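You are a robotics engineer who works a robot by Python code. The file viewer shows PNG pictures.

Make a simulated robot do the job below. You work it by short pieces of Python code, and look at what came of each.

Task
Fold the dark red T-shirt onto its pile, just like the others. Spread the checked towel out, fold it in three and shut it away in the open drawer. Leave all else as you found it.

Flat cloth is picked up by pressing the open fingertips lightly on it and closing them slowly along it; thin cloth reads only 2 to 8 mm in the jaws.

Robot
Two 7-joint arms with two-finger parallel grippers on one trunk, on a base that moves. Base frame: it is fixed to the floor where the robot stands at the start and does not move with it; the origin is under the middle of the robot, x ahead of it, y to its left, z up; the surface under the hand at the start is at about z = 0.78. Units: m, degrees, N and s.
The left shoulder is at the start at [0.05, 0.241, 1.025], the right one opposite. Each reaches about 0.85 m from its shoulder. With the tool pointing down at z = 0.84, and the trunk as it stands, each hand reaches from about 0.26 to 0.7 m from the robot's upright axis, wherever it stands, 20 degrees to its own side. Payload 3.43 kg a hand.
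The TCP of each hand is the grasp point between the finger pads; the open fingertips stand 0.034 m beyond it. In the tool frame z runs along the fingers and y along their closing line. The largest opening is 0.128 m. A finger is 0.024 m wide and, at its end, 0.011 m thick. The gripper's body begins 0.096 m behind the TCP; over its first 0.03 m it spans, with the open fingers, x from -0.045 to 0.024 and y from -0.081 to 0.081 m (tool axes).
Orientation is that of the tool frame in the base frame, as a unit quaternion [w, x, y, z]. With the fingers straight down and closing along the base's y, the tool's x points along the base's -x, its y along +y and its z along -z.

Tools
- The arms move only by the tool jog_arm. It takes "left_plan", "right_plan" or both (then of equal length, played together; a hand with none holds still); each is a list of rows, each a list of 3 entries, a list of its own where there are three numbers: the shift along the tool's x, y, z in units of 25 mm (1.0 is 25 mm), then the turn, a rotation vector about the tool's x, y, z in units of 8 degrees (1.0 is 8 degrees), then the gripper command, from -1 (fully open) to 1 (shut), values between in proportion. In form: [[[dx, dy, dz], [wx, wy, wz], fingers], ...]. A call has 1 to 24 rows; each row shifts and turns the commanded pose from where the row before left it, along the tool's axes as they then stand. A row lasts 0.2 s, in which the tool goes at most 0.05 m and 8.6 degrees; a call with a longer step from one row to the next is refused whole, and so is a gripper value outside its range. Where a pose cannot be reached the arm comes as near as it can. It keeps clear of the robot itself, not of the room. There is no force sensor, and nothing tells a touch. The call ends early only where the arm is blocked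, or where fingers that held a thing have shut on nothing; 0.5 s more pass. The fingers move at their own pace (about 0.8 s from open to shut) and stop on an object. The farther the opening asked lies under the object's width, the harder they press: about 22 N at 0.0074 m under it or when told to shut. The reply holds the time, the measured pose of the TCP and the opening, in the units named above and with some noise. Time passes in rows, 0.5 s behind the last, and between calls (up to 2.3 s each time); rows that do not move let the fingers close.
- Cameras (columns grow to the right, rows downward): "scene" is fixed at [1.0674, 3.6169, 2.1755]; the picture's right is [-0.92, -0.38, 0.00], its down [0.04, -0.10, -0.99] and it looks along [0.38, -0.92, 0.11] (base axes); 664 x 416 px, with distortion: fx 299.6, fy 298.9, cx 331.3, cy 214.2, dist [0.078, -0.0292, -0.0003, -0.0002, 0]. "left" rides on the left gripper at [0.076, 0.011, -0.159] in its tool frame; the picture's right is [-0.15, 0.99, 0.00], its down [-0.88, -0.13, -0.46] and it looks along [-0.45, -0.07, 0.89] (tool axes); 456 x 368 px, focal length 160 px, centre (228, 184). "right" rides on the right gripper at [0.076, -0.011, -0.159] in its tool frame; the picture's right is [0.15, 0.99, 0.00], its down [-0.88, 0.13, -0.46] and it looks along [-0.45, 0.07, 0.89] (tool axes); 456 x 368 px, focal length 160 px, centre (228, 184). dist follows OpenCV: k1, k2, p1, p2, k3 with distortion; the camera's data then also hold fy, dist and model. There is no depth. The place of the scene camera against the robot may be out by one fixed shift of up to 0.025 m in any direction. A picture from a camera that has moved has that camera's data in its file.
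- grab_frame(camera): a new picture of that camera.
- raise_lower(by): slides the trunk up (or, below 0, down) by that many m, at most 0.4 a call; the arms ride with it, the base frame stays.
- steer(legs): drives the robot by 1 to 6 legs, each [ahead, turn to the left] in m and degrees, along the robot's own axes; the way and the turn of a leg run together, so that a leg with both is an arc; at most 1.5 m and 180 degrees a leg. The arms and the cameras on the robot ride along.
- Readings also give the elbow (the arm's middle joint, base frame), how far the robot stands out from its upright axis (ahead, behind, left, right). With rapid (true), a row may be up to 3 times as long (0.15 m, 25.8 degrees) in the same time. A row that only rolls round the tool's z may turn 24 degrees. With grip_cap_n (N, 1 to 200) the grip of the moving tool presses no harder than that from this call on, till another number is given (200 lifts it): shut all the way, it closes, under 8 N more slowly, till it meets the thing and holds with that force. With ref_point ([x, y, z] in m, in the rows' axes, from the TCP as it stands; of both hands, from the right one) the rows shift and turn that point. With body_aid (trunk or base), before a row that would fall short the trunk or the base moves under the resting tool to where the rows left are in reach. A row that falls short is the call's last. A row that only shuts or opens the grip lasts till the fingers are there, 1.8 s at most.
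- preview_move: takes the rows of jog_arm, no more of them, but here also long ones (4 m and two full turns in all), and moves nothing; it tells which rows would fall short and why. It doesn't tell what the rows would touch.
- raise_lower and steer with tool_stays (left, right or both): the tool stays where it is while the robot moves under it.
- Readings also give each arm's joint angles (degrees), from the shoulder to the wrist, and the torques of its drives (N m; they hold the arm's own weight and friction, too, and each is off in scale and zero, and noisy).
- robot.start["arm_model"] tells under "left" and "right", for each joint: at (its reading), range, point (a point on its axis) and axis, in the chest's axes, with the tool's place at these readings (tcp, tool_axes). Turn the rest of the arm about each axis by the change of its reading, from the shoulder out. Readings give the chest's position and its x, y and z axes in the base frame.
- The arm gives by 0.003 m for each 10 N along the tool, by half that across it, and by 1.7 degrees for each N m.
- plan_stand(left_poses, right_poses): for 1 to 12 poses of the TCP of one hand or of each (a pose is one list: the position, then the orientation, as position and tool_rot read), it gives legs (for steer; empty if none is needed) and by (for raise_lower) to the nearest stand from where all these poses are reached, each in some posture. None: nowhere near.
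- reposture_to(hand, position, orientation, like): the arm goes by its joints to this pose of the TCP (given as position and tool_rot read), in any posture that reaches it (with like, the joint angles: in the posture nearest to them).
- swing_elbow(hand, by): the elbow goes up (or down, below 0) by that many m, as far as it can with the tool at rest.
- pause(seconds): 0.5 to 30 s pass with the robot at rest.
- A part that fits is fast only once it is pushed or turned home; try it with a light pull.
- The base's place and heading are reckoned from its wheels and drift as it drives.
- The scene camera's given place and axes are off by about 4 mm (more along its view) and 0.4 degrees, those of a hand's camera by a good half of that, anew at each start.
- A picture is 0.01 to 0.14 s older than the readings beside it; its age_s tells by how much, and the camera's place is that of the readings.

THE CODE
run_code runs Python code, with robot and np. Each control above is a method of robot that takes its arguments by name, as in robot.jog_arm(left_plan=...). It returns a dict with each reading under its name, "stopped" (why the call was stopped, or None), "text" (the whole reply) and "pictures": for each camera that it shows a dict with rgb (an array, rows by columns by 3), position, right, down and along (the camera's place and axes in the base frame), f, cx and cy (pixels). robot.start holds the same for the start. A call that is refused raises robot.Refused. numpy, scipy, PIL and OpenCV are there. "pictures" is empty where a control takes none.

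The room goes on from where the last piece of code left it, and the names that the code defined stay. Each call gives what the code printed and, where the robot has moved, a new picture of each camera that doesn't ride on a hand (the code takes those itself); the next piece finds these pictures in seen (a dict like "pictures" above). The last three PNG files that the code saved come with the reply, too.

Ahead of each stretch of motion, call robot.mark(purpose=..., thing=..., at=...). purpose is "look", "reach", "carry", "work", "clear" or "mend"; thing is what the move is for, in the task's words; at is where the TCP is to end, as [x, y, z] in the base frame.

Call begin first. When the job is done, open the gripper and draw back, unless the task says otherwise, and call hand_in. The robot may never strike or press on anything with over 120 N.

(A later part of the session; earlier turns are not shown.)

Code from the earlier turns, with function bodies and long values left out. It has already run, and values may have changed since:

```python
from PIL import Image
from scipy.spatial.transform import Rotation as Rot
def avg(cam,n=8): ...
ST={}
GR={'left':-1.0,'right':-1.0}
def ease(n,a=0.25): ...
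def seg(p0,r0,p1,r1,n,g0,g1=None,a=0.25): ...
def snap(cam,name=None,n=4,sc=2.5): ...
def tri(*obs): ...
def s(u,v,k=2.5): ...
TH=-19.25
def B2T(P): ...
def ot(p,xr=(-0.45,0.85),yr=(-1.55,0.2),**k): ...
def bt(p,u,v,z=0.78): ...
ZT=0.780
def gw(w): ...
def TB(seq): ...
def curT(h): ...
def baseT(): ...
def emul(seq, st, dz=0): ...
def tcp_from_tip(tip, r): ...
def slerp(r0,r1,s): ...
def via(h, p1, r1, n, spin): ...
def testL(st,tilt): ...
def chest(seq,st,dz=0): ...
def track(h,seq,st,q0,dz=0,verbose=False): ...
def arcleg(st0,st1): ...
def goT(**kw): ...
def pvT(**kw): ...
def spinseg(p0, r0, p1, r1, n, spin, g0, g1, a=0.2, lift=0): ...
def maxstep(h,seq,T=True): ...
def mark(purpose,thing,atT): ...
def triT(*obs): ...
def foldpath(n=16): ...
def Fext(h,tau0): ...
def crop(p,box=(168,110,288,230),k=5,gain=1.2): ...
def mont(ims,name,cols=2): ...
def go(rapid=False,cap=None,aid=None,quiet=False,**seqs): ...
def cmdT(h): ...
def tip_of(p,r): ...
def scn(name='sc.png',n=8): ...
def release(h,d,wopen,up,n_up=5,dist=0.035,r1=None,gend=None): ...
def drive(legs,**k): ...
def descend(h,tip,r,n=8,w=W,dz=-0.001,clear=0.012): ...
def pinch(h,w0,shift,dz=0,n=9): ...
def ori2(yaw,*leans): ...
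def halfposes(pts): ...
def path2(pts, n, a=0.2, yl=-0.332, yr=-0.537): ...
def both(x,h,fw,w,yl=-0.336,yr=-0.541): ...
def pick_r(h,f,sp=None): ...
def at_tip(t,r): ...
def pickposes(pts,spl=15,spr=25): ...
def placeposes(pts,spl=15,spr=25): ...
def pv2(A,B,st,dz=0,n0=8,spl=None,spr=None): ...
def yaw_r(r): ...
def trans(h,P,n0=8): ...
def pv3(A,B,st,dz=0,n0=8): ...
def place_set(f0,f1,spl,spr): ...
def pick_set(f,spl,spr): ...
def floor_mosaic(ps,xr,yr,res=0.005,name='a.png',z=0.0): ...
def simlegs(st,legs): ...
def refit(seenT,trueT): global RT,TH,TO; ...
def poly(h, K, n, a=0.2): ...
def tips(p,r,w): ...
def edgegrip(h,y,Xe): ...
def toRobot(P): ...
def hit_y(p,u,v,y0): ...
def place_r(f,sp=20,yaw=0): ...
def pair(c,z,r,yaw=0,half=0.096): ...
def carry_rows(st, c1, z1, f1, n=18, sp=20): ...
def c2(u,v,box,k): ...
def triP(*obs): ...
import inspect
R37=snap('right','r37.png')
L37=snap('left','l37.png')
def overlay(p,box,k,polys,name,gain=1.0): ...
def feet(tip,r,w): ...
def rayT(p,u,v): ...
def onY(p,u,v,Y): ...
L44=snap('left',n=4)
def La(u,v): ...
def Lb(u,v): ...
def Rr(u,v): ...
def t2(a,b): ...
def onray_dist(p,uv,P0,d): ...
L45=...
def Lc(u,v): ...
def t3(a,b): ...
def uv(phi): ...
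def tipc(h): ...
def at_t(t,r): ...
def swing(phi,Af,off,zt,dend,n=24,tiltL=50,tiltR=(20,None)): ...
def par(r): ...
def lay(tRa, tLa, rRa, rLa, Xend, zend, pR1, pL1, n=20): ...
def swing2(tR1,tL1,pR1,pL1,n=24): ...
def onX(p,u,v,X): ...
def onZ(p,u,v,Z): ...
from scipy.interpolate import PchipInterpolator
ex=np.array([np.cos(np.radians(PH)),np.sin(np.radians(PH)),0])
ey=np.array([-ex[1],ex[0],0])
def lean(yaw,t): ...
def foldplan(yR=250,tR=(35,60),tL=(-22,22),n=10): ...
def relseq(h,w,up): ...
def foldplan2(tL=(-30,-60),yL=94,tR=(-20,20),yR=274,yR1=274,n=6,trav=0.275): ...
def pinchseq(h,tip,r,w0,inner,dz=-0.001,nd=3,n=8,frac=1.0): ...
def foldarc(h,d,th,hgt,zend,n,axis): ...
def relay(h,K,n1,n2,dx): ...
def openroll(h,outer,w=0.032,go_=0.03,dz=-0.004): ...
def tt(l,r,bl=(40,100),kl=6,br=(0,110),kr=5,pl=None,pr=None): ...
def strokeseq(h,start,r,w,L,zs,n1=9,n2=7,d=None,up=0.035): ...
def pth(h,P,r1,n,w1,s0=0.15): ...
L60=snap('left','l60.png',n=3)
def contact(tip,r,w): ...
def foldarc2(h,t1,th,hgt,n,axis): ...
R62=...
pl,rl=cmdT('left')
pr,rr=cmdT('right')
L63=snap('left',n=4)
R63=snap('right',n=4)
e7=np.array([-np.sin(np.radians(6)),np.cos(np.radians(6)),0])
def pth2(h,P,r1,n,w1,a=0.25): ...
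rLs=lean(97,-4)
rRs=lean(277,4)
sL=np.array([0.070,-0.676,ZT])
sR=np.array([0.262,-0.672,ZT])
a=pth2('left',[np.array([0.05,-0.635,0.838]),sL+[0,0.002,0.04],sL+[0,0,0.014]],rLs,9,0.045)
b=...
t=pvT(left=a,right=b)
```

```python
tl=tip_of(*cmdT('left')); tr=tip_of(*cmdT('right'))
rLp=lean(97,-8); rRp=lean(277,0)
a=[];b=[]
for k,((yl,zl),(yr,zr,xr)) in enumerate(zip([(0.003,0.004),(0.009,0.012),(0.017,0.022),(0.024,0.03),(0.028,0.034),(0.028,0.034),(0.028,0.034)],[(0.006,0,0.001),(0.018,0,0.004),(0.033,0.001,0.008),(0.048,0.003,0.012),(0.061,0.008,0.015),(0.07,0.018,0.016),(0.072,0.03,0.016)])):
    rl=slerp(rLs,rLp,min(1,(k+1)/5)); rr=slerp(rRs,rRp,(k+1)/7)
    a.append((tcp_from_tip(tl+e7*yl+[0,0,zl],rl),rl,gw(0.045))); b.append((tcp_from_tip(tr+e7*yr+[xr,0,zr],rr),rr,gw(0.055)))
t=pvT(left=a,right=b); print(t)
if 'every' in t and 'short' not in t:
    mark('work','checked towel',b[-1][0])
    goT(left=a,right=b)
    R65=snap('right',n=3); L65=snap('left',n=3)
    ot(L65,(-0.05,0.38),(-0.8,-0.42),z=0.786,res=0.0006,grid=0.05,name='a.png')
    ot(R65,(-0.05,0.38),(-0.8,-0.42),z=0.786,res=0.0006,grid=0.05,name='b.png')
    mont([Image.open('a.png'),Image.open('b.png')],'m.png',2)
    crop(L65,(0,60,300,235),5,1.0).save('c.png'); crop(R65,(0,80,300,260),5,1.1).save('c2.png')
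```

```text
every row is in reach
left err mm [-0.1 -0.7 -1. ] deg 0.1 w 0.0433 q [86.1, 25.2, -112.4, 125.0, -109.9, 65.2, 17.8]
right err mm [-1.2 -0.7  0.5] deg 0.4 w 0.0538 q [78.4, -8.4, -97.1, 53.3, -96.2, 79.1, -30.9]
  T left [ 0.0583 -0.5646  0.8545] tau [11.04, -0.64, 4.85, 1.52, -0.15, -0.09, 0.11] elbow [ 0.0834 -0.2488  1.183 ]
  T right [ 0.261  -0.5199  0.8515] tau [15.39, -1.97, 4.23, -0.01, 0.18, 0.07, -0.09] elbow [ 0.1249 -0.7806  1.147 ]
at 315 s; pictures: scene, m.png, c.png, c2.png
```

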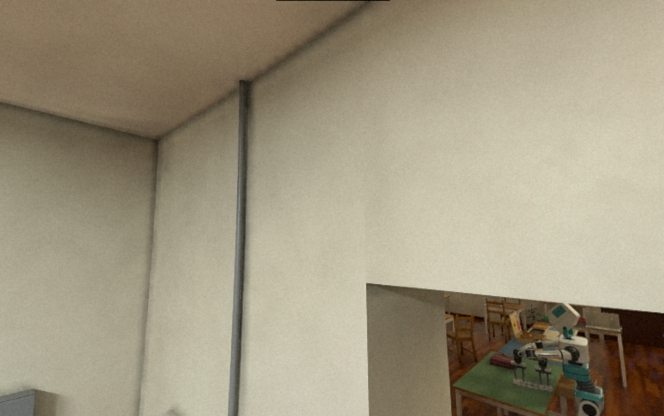

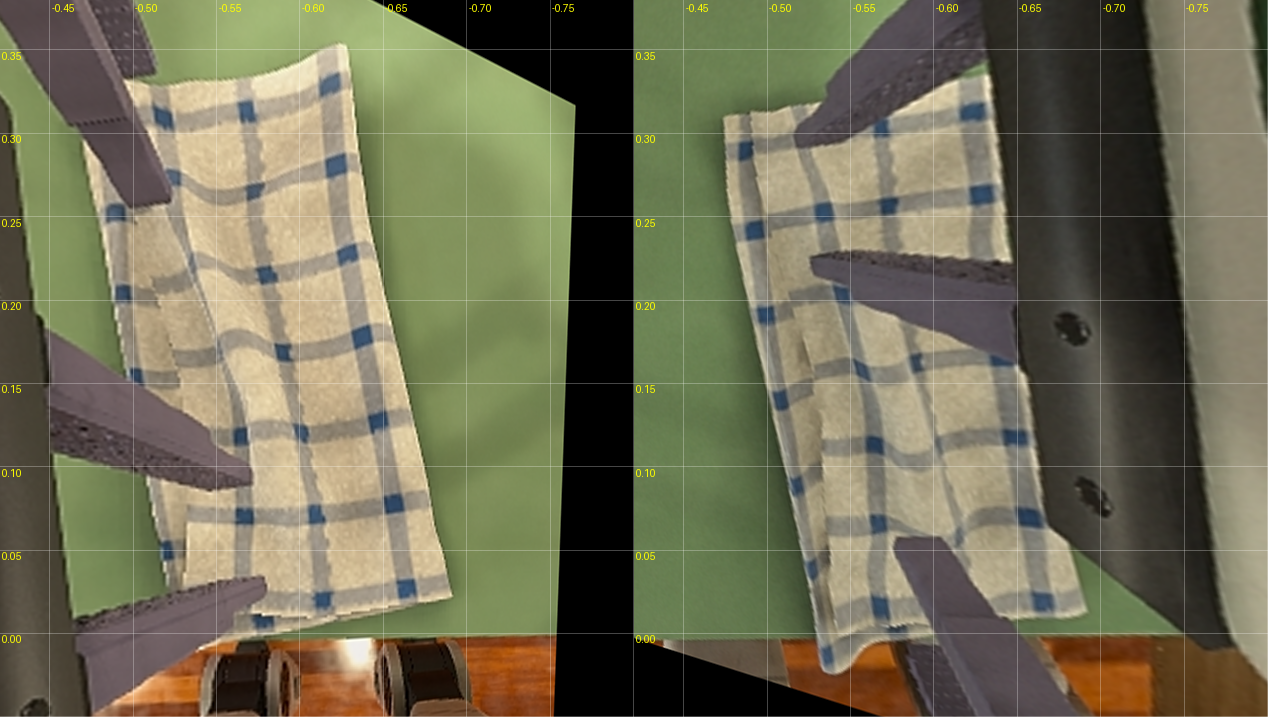

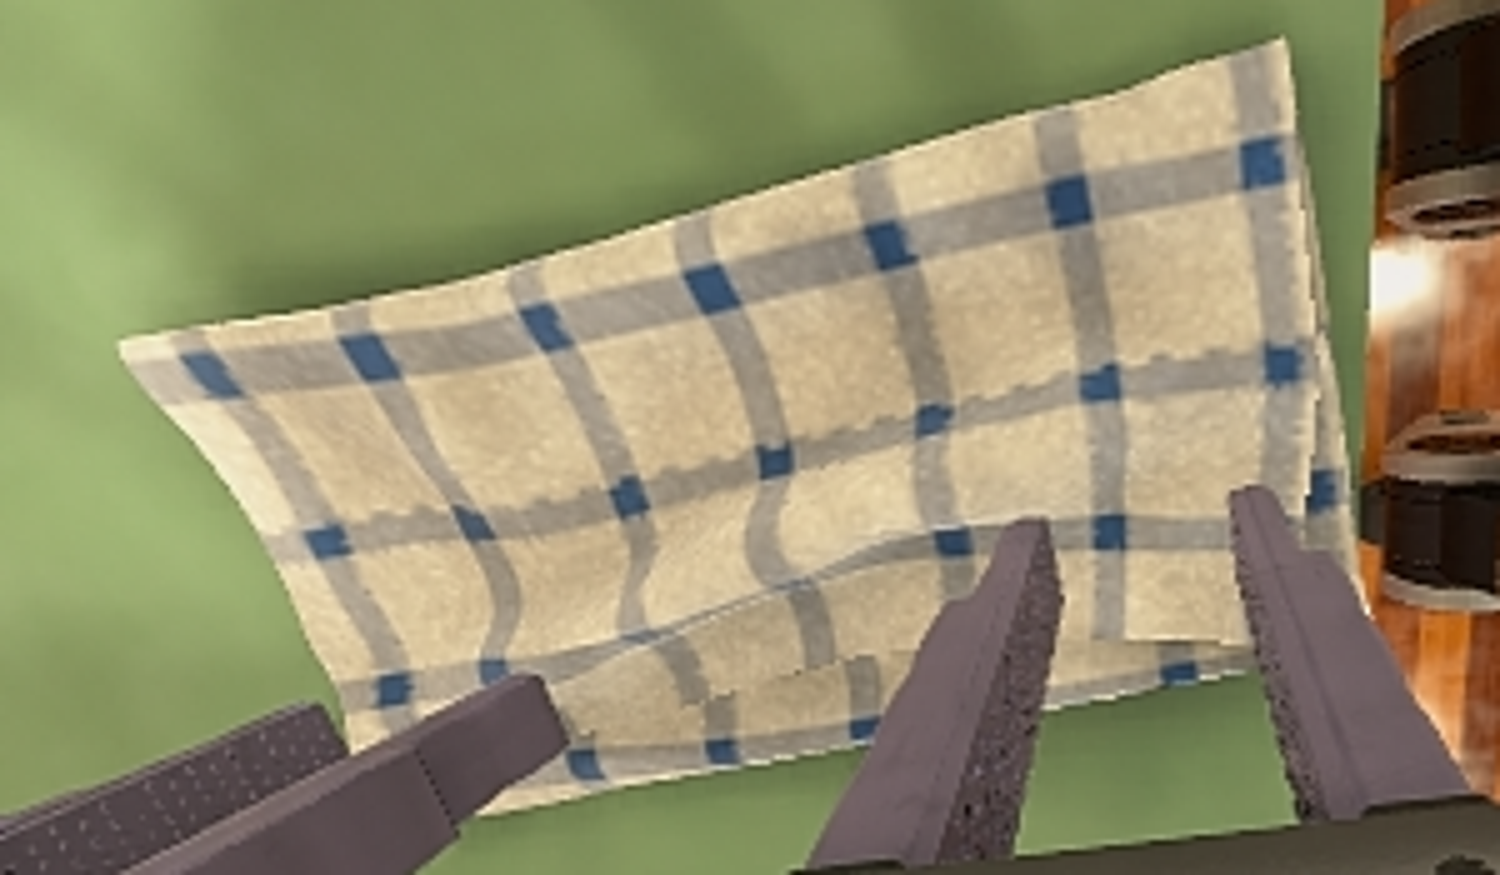

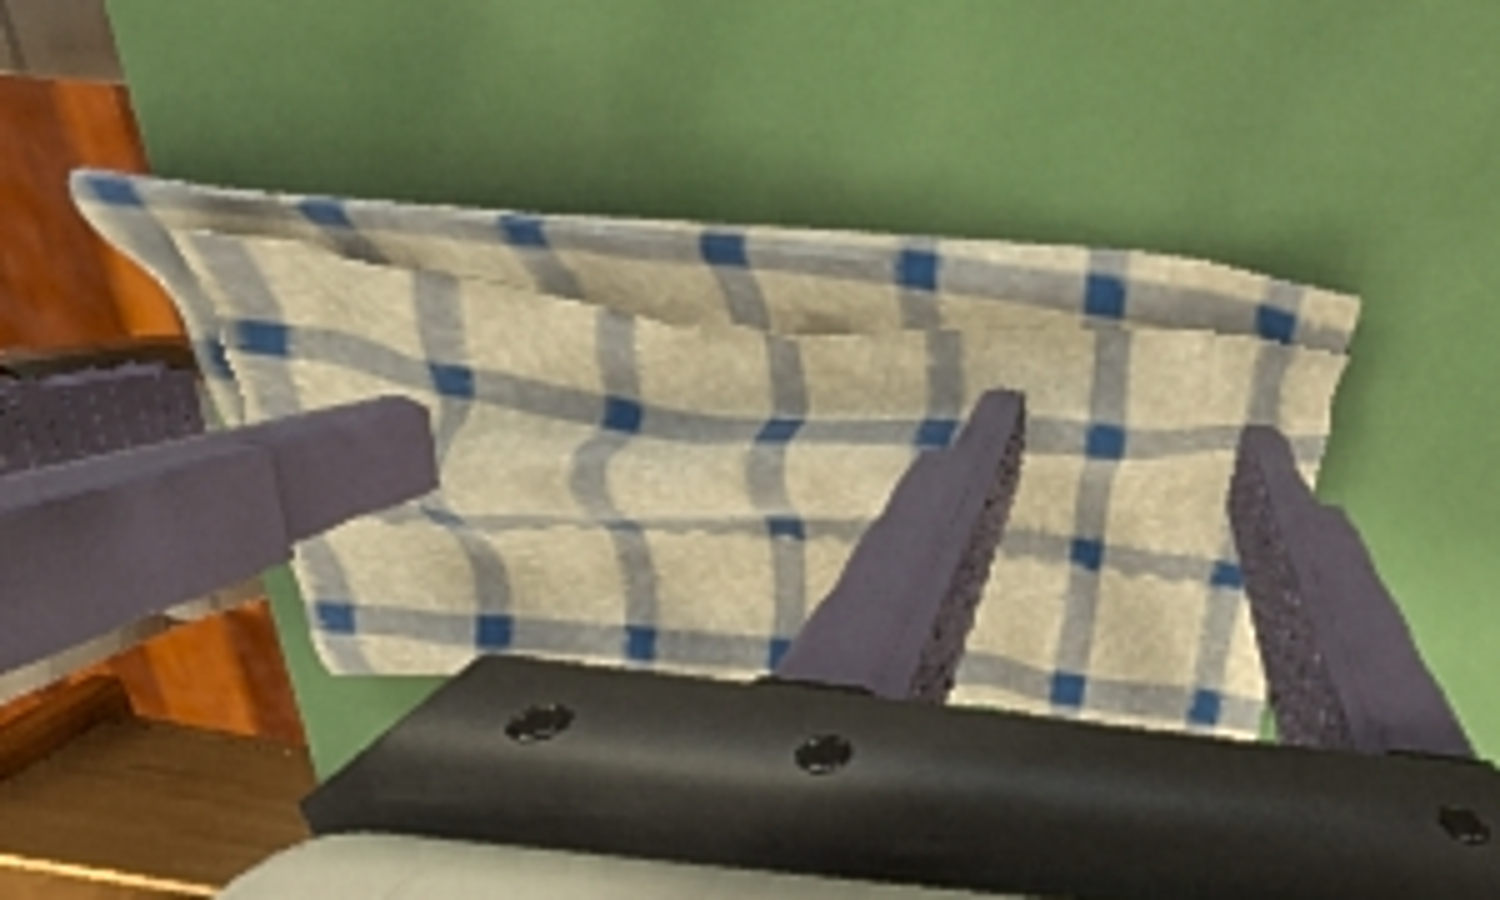

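```python
print('near wall front top',triT((L60,1008,282),(R63,14,451)),triT((L60,1008,282),(R62,20,451)))
for z_ in(0.69,0.70,0.71):
    print(z_,'L60',np.round(bt(L60,*s(1008,282),z_),3),np.round(bt(L60,*s(640,315),z_),3),'L63',np.round(bt(L63,*s(640,307),z_),3),np.round(bt(L63,*s(860,291),z_),3),'far',np.round(bt(L63,*s(634,210),z_),3),np.round(bt(L63,*s(775,196),z_),3),'R63',np.round(bt(R63,*s(14,451),z_),3),np.round(bt(R63,*s(195,481),z_),3))
for z_ in(0.725,0.735,0.745):
    print(z_,'panel',np.round(bt(L60,*s(1072,300),z_),3),np.round(bt(L60,*s(1097,298),z_),3),np.round(bt(L60,*s(1045,0),z_),3),np.round(bt(L63,*s(778,168),z_),3))
for z_ in(0.57,0.58,0.59,0.60):
    print(z_,'floor',np.round(bt(L60,*s(905,280),z_),3),np.round(bt(L60,*s(888,0),z_),3),np.round(bt(L63,*s(764,244),z_),3),np.round(bt(L63,*s(634,257),z_),3),'outer bottom',np.round(bt(L60,*s(645,352),z_),3),np.round(bt(L60,*s(912,338),z_),3),np.round(bt(L63,*s(642,373),z_),3))
print('edge',np.round(bt(L60,*s(625,0),0.78),3),np.round(bt(L60,*s(640,350),0.78),3),np.round(bt(L63,*s(626,163),0.78),3))
print(ST['stands out'],baseT())
crop(L63,(230,55,380,160),8,1.0).save('c.png'); crop(L60,(240,0,456,160),6,1.0).save('c2.png')
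S=avg('scene',8); crop(S,(520,330,620,416),11,1.6).save('sc.png')
```

```text
near wall front top (array([-0.2733, -0.9402,  0.7229]), np.float64(1.5)) (array([-0.2737, -0.9405,  0.7223]), np.float64(1.5))
0.69 L60 [-0.303 -0.955  0.69 ] [-0.01  -0.944  0.69 ] L63 [-0.01  -1.004  0.69 ] [-0.298 -0.999  0.69 ] far [-0.008 -1.443  0.69 ] [-0.292 -1.425  0.69 ] R63 [-0.345 -1.003  0.69 ] [-0.137 -0.995  0.69 ]
0.7 L60 [-0.293 -0.951  0.7  ] [-0.009 -0.94   0.7  ] L63 [-0.009 -0.985  0.7  ] [-0.287 -0.98   0.7  ] far [-0.008 -1.408  0.7  ] [-0.282 -1.391  0.7  ] R63 [-0.324 -0.984  0.7  ] [-0.124 -0.976  0.7  ]
0.71 L60 [-0.283 -0.947  0.71 ] [-0.008 -0.936  0.71 ] L63 [-0.009 -0.965  0.71 ] [-0.277 -0.96   0.71 ] far [-0.007 -1.373  0.71 ] [-0.272 -1.357  0.71 ] R63 [-0.303 -0.965  0.71 ] [-0.11  -0.958  0.71 ]
0.725 panel [-0.31  -0.924  0.725] [-0.326 -0.925  0.725] [-0.308 -1.15   0.725] [-0.303 -1.479  0.725]
0.735 panel [-0.299 -0.921  0.735] [-0.315 -0.921  0.735] [-0.297 -1.139  0.735] [-0.291 -1.438  0.735]
0.745 panel [-0.288 -0.917  0.745] [-0.303 -0.917  0.745] [-0.286 -1.127  0.745] [-0.279 -1.397  0.745]
0.57 floor [-0.314 -1.017  0.57 ] [-0.314 -1.344  0.57 ] [-0.312 -1.499  0.57 ] [-0.007 -1.5    0.57 ] outer bottom [-0.027 -0.949  0.57 ] [-0.317 -0.952  0.57 ] [-0.013 -1.011  0.57 ]
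0.58 floor [-0.306 -1.012  0.58 ] [-0.306 -1.333  0.58 ] [-0.305 -1.473  0.58 ] [-0.007 -1.474  0.58 ] outer bottom [-0.026 -0.946  0.58 ] [-0.31  -0.948  0.58 ] [-0.012 -0.997  0.58 ]
0.59 floor [-0.299 -1.008  0.59 ] [-0.299 -1.321  0.59 ] [-0.297 -1.447  0.59 ] [-0.007 -1.448  0.59 ] outer bottom [-0.025 -0.943  0.59 ] [-0.302 -0.945  0.59 ] [-0.012 -0.983  0.59 ]
0.6 floor [-0.292 -1.003  0.6  ] [-0.292 -1.309  0.6  ] [-0.289 -1.421  0.6  ] [-0.006 -1.422  0.6  ] outer bottom [-0.024 -0.94   0.6  ] [-0.295 -0.942  0.6  ] [-0.011 -0.969  0.6  ]
edge [ 0.004 -1.117  0.78 ] [ 0.001 -0.885  0.78 ] [ 0.007 -1.424  0.78 ]
[0.56, 0.28, 0.42, 0.3] (np.float64(-0.23134150048949326), np.float64(-0.6240073431382083), 3.5298794726644314)
at 315 s; pictures: c.png, c2.png, sc.png
```

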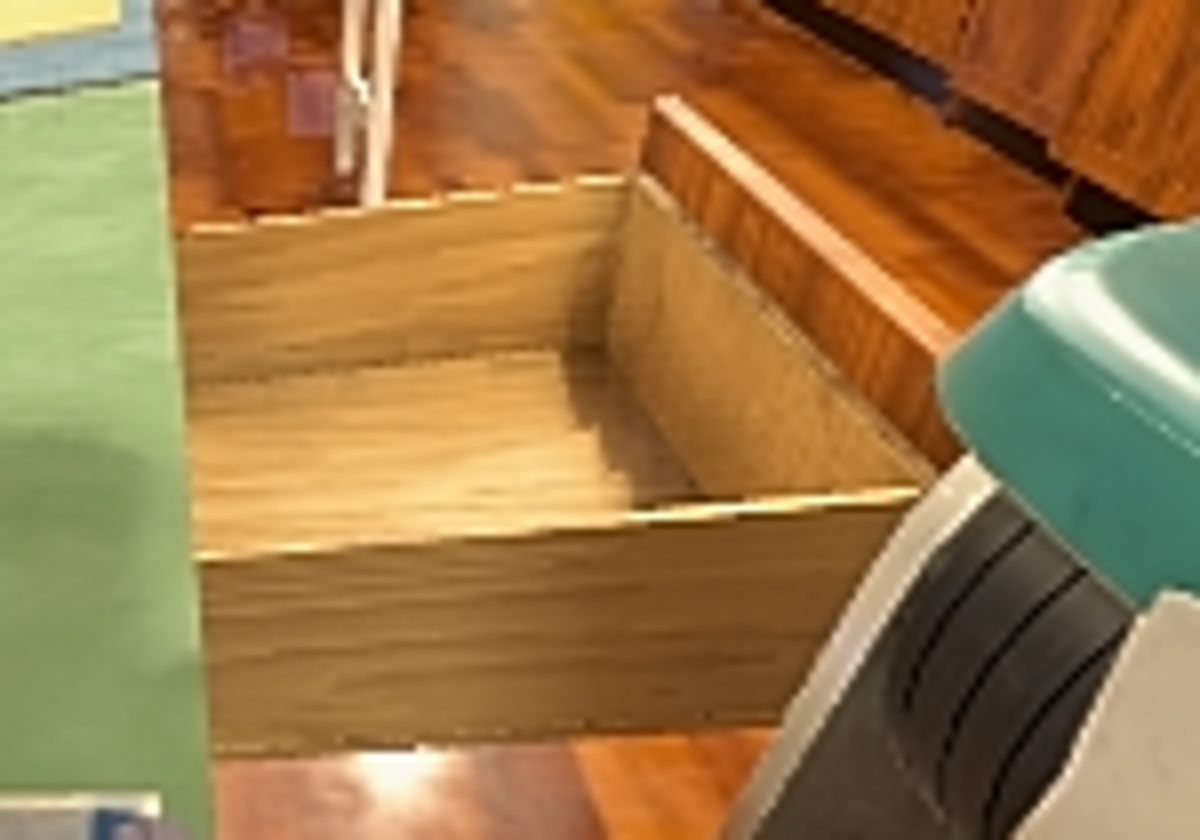

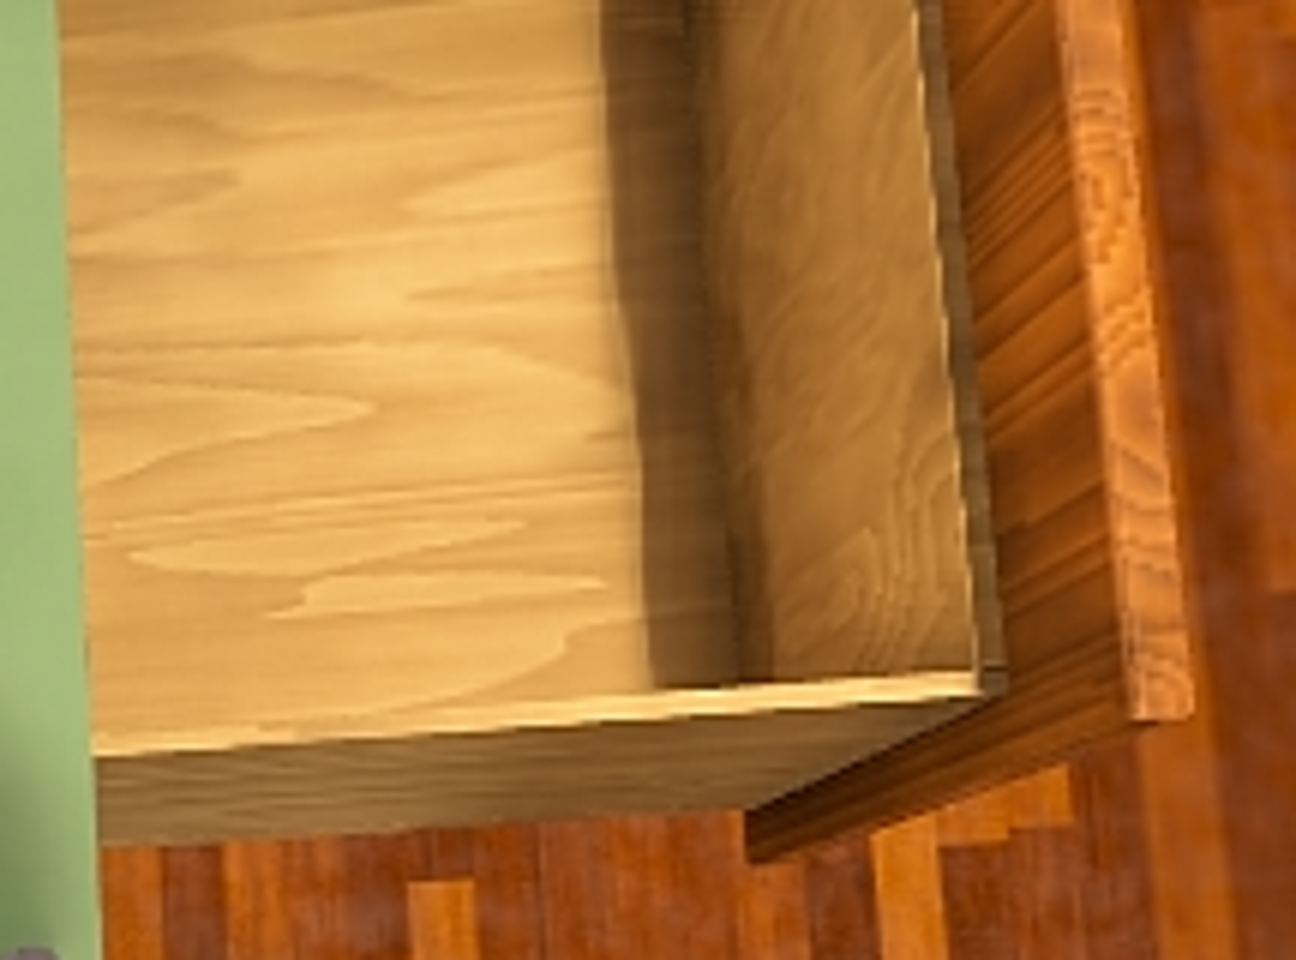

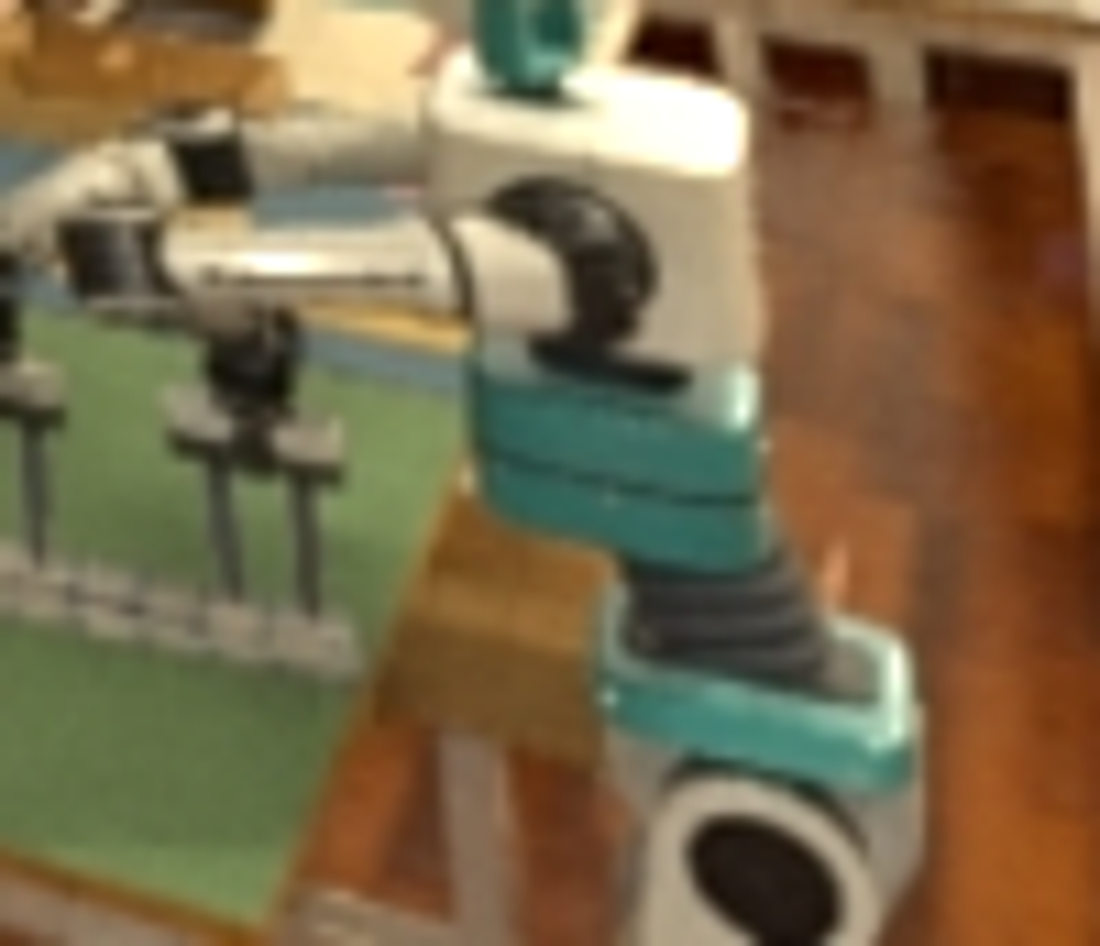

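```python
mont([crop(L37,(340,40,456,130),7,1.2),crop(L44,(275,140,391,230),7,1.0),crop(R37,(340,230,456,320),7,1.5),crop(L45,(340,150,456,240),7,1.2)],'m.png',2)
```

```text
at 315 s; pictures: m.png
```

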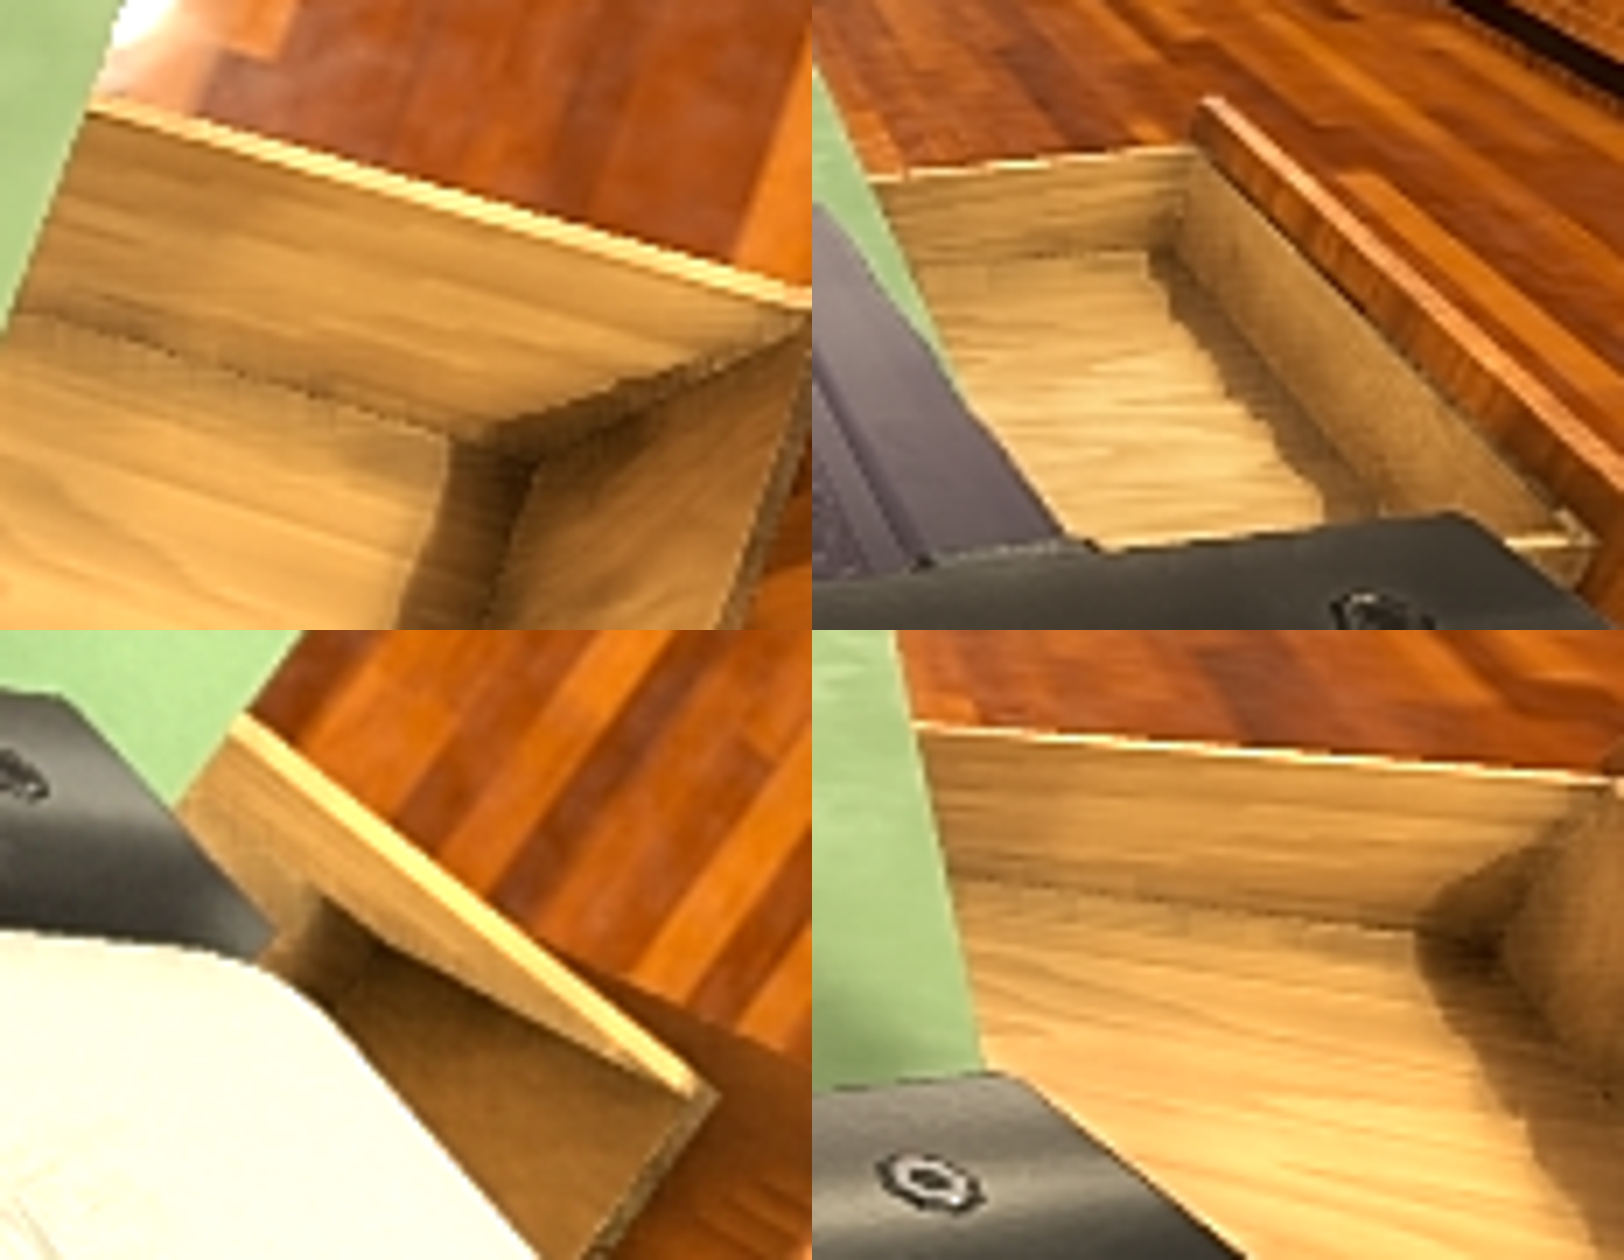

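```python
def mt(*obs):
    X,e=tri(*obs); return np.round(B2T(X),4),np.round(e,1).tolist()
A_=lambda u,v:(L37,*c2(u,v,(340,40),7)); B_=lambda u,v:(L44,*c2(u-812,v,(275,140),7)); C_=lambda u,v:(R37,*c2(u,v-630,(340,230),7)); D_=lambda u,v:(L45,*c2(u-812,v-630,(340,150),7)); E_=lambda u,v:(L63,*c2(u,v,(230,55),8))
print('top',mt(A_(812,316),B_(1190,152),C_(688,1098),D_(1600,782),E_(632,180)))
print('floor',mt(A_(535,462),B_(1172,250),C_(392,948),D_(1503,942),E_(605,347)))
print('floor L only',mt(A_(535,462),B_(1172,250),D_(1503,942),E_(605,347)))
print('panel far top',mt(B_(1212,97),E_(667,95)))
print('near top inner',mt(B_(1562,532),(L60,*c2(972,672,(240,0),6)),(R63,*s(22,449))))
print('panel near top', triT((L60,1072,300),(L44,988,541)),triT((L60,1097,298),(L44,1003,541)))
```

```text
top (array([-0.2607, -1.3359,  0.7205]), [[-2.7, 2.0], [0.1, -0.6], [1.8, 0.5], [-1.3, 0.0], [0.3, 0.0]])
floor (array([-0.2652, -1.3354,  0.6308]), [[-1.3, 2.4], [0.2, -0.7], [1.1, -0.2], [-2.6, 0.1], [0.4, -0.2]])
floor L only (array([-0.2691, -1.3431,  0.6263]), [[-0.7, 1.3], [0.2, -0.9], [-2.7, -0.1], [0.7, 0.1]])
panel far top (array([-0.2715, -1.3447,  0.7584]), [[-0.0, 0.0], [0.0, -0.0]])
near top inner (array([-0.2737, -0.9437,  0.7166]), [[0.6, -0.5], [-0.6, 1.0], [1.1, -0.0]])
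panel near top (array([-0.2842, -0.9155,  0.7443]), np.float64(2.8)) (array([-0.3037, -0.9174,  0.7407]), np.float64(2.7))
at 315 s; pictures: none, as the robot has not moved
```

```python
ZD=0.628
def toB(st,seq,dz):   # T poses as seen from stand st with the trunk moved by dz -> T poses for the robot as it stands now
    return [(B2T(p),Rot.from_euler('z',-TH,degrees=True)*r,g) for p,r,g in emul(seq,st,dz)]
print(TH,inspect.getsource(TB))
b0=baseT()
def laydr(XL0=-0.228,X1=-0.085,YL=-1.033,YR=-1.247,z0=0.85,lL=(-25,0),lR=(0,-15),n=14):
    K=np.array([[XL0,z0],[XL0+0.002,ZD+0.15],[XL0+0.02,ZD+0.108],[XL0+0.07,ZD+0.056],[XL0+0.115,ZD+0.018],[X1,ZD+0.008]])
    d=np.r_[0,np.cumsum(np.linalg.norm(np.diff(K,axis=0),axis=1))]; f=PchipInterpolator(d/d[-1],K); A=[];B=[]
    for s_ in np.r_[0,ease(n,0.25)]:
        x,z_=f(s_); k=np.clip((s_-0.3)/0.7,0,1)
        rl=lean(0,lL[0]+(lL[1]-lL[0])*k); rr=lean(180,lR[0]+(lR[1]-lR[0])*k)
        A.append((tcp_from_tip([x,YL,z_],rl),rl,1)); B.append((tcp_from_tip([x,YR,z_],rr),rr,1))
    return A,B
gL=np.array([0.055,-0.549,ZT+0.004]); gR=np.array([0.265,-0.514,ZT+0.004])
rgL=lean(100,0.01); rgR=lean(280,-10)
for hh in(-55,-60,-65,-70):
  for dz in(-0.17,):
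    A,B=laydr(n=8); st=(b0[0],b0[1],hh)
    A=toB(st,A,dz);B=toB(st,B,dz)
    a=[(tcp_from_tip(gL,rgL),rgL,1)]; b=[(tcp_from_tip(gR,rgR),rgR,1)]
    a+=seg(a[-1][0],rgL,A[0][0],A[0][1],6,1); b+=seg(b[-1][0],rgR,B[0][0],B[0][1],6,1)
    print(hh,dz,np.round(A[0][0],3),np.round(B[0][0],3),pvT(left=a+A[1:],right=b+B[1:]))
```

```text
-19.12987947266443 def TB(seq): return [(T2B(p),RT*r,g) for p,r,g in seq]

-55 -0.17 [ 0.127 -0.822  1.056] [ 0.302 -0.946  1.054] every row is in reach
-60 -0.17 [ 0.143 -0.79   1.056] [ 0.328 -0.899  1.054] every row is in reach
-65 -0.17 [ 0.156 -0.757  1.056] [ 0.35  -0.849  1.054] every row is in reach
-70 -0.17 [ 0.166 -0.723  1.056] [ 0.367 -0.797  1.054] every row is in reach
at 315 s; pictures: scene
```

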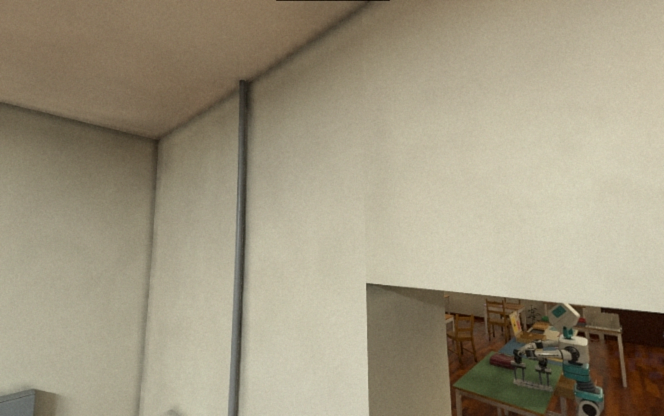

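```python
gL=np.array([0.043,-0.552,ZT+0.004]); gR=np.array([0.283,-0.512,ZT+0.004])
rgL=lean(98,0.01); rgR=lean(281,-6)
i1=overlay(L65,(180,120,290,215),8,[(f,'red') for f in feet(gL,rgL,0.042)],'a.png')
i2=overlay(R65,(175,115,285,210),8,[(f,'red') for f in feet(gR,rgR,0.042)],'b.png')
mont([i1,i2],'m.png',2)
a=pinchseq('left',gL-[0,0,0.004],rgL,0.042,ex,dz=0.001,nd=2,n=7); b=pinchseq('right',gR-[0,0,0.004],rgR,0.042,-ex,dz=0.001,nd=2,n=7)
print(pvT(left=a,right=b),maxstep('left',a),maxstep('right',b))
```

```text
every row is in reach (np.float64(0.01803796829400526), np.float64(4.033849853427328)) (np.float64(0.017725184832980224), np.float64(3.6030880556133185))
at 315 s; pictures: scene, a.png, b.png, m.png
```

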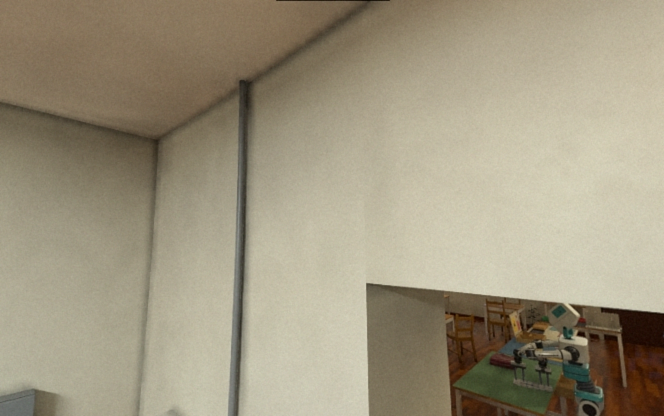

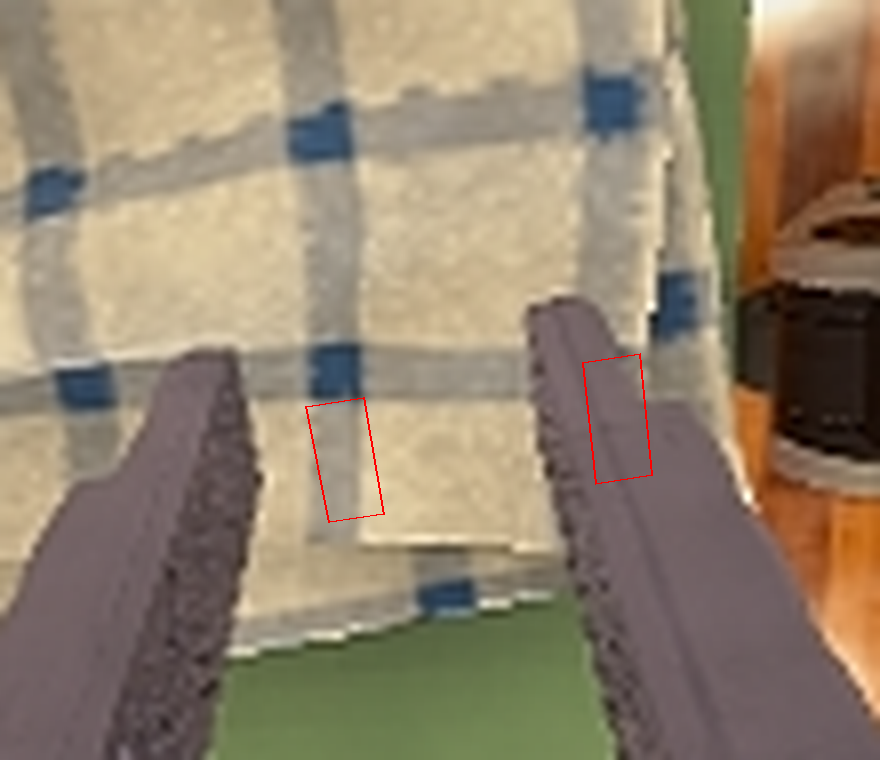

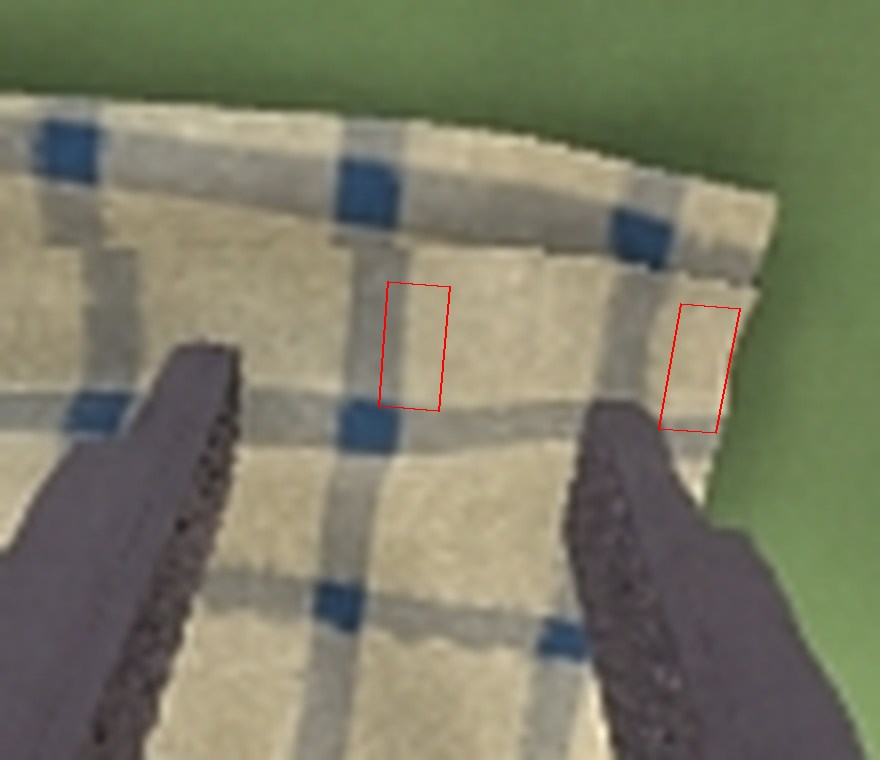

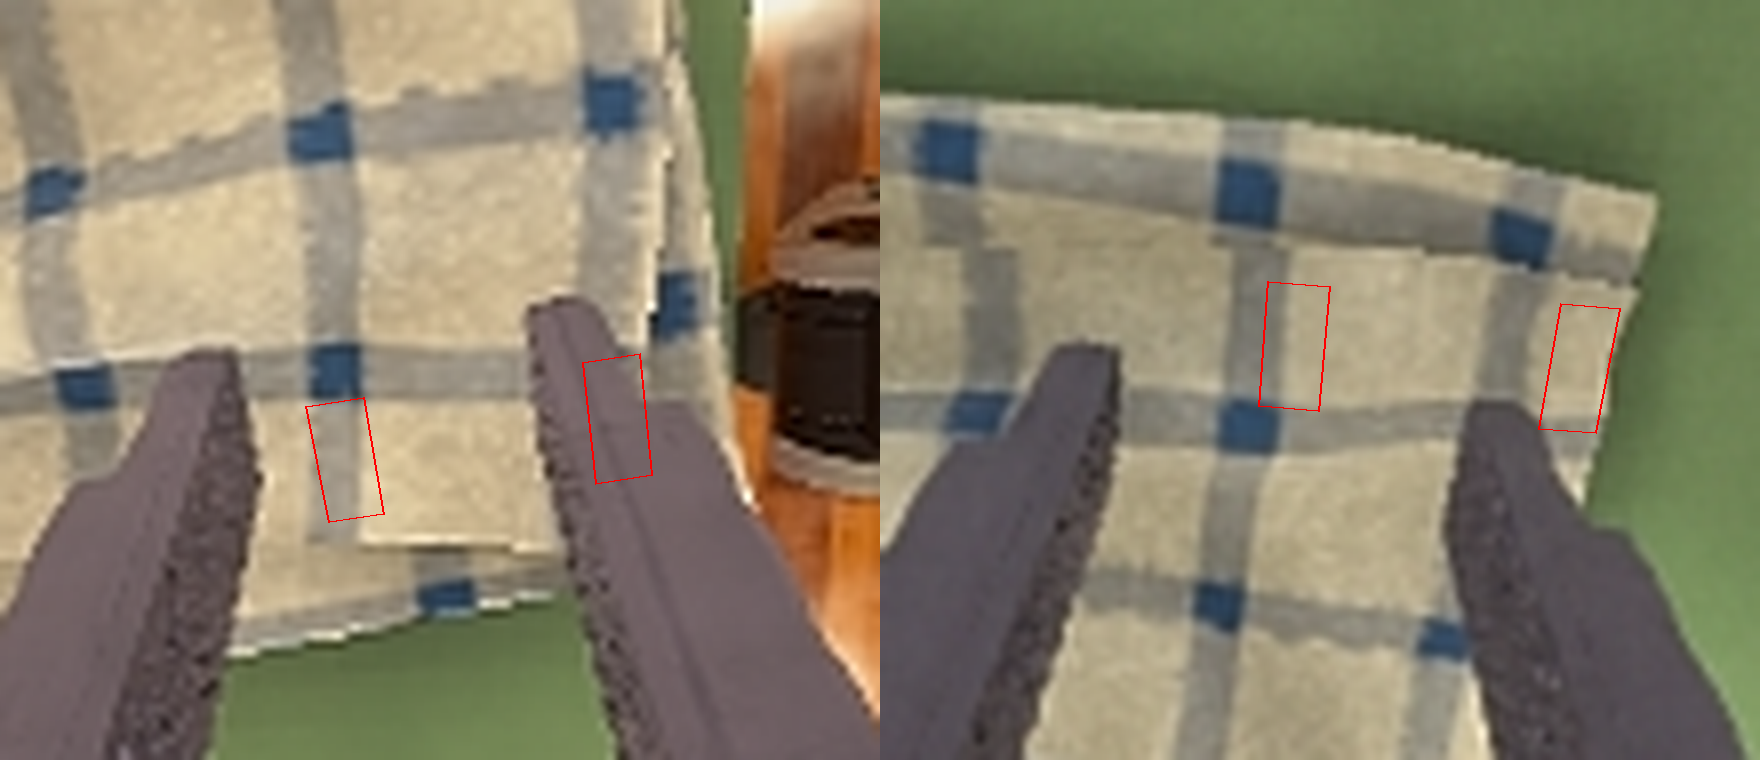

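```python
gL=np.array([0.043,-0.549,ZT]); gR=np.array([0.281,-0.512,ZT])
a=pinchseq('left',gL,rgL,0.042,ex,dz=0.0005,nd=2,n=8); b=pinchseq('right',gR,rgR,0.042,-ex,dz=0.0005,nd=2,n=8)
t=pvT(left=a,right=b); print(t)
tL=np.array(ST['left_joint torques']); tR=np.array(ST['right_joint torques'])
if 'every' in t and 'short' not in t:
    mark('reach','checked towel',b[-1][0])
    goT(left=a,right=b)
    print(Fext('left',tL),tip_of(*curT('left')),Fext('right',tR),tip_of(*curT('right')))
    R66=snap('right',n=2); L66=snap('left',n=2)
    crop(L66,(0,20,320,235),4,1.0).save('c.png'); crop(R66,(0,80,320,260),4,1.1).save('c2.png')
```

```text
every row is in reach
left err mm [-1.5 -0.9  2.5] deg 0.3 w 0.0086 q [83.9, 20.5, -116.5, 118.9, -109.9, 68.2, 18.5]
right err mm [-0.2 -0.9  2.6] deg 0.2 w 0.0025 q [74.1, -5.1, -96.4, 53.5, -96.3, 71.8, -38.1]
  T left [ 0.0597 -0.5478  0.817 ] tau [9.7, 0.88, 2.77, -0.31, -1.07, 0.21, 0.13] elbow [ 0.0925 -0.2721  1.17  ]
  T right [ 0.2641 -0.5199  0.8182] tau [12.17, -1.88, 2.54, 0.46, 0.44, 0.34, 0.0] elbow [ 0.1236 -0.798   1.124 ]
[-2.8606 -1.0437  9.3476] [ 0.0596 -0.5479  0.783 ] [1.8417 0.1287 5.4872] [ 0.2635 -0.5163  0.7831]
at 319 s; pictures: scene, c.png, c2.png
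```

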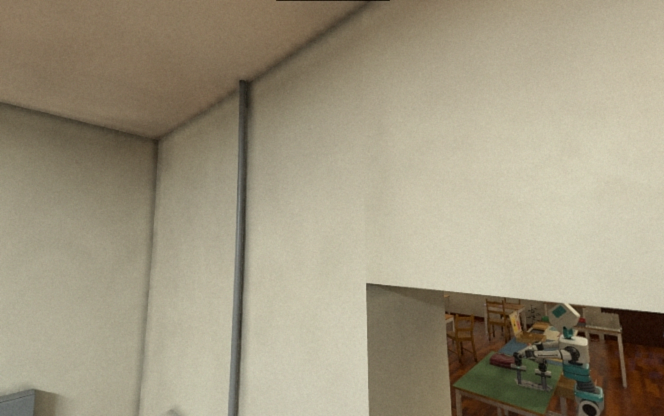

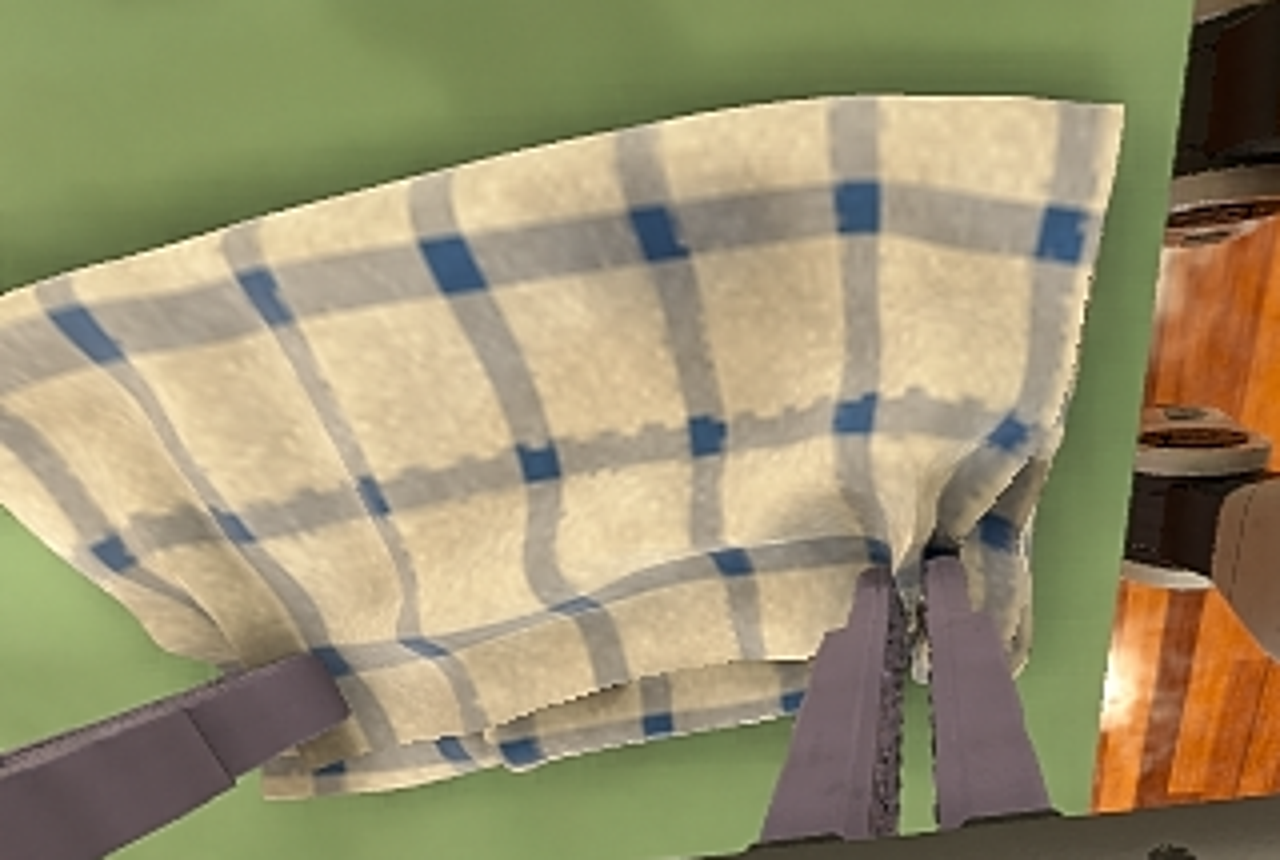

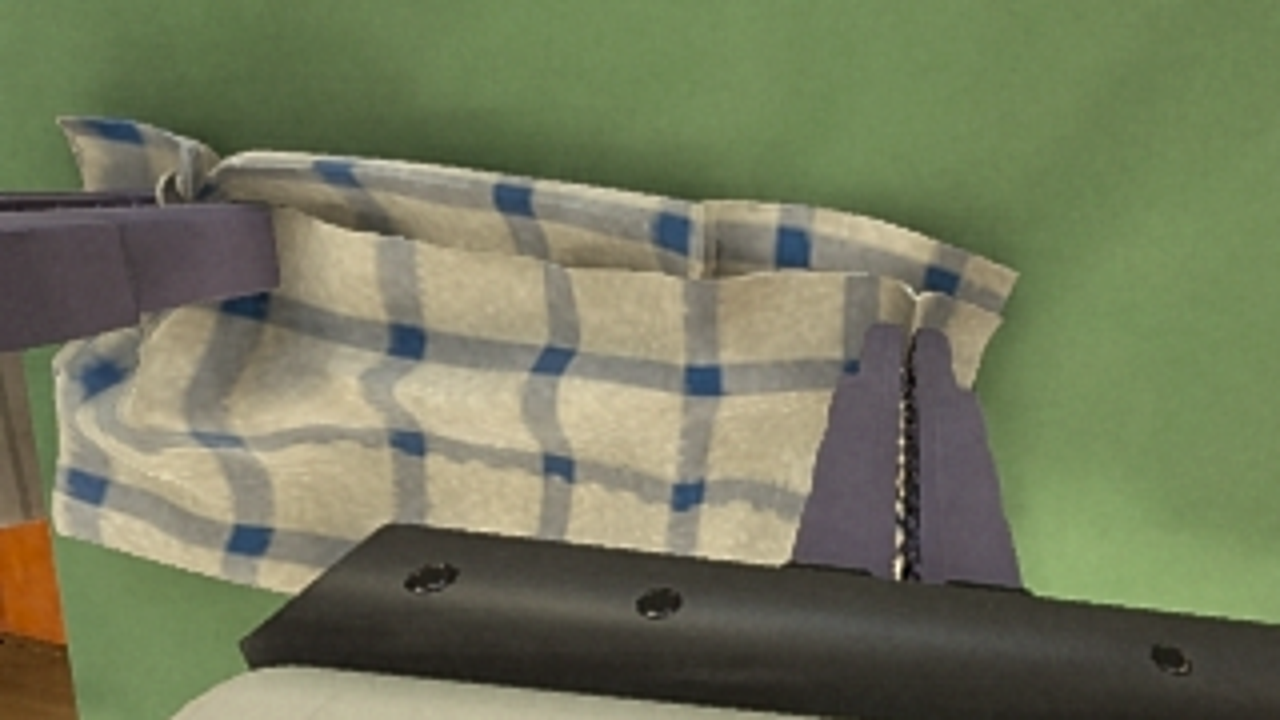

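```python
pr,rr=cmdT('right'); yo=rr.as_matrix()[:,1].copy(); yo[2]=0; yo/=np.linalg.norm(yo); yo*=np.sign(yo@ex)
ws=np.linspace(0.002,0.044,6)[1:]
b=[(pr+yo*((w-0.002)/2)*f_,rr,gw(w)) for w,f_ in zip(ws,(0.3,0.7,0.85,0.95,1))]
b.append((b[-1][0]+[0,0,0.006],rr,gw(0.044)))
mark('mend','checked towel',b[-1][0])
goT(right=b)
print(tip_of(*curT('right')))
R67=snap('right',n=2); L67=snap('left',n=2)
crop(L67,(0,20,320,235),4,1.0).save('c.png'); crop(R67,(0,80,320,260),4,1.1).save('c2.png')
```

```text
right err mm [-1.5 -0.5  0.2] deg 0.3 w 0.0437 q [74.3, -9.2, -95.4, 44.0, -94.8, 72.9, -43.9]
  T right [ 0.2833 -0.5159  0.8218] tau [15.8, -1.47, 3.58, 0.91, 0.17, -0.05, 0.02] elbow [ 0.1183 -0.7766  1.127 ]
[ 0.2827 -0.5126  0.7868]
at 321 s; pictures: scene, c.png, c2.png
```

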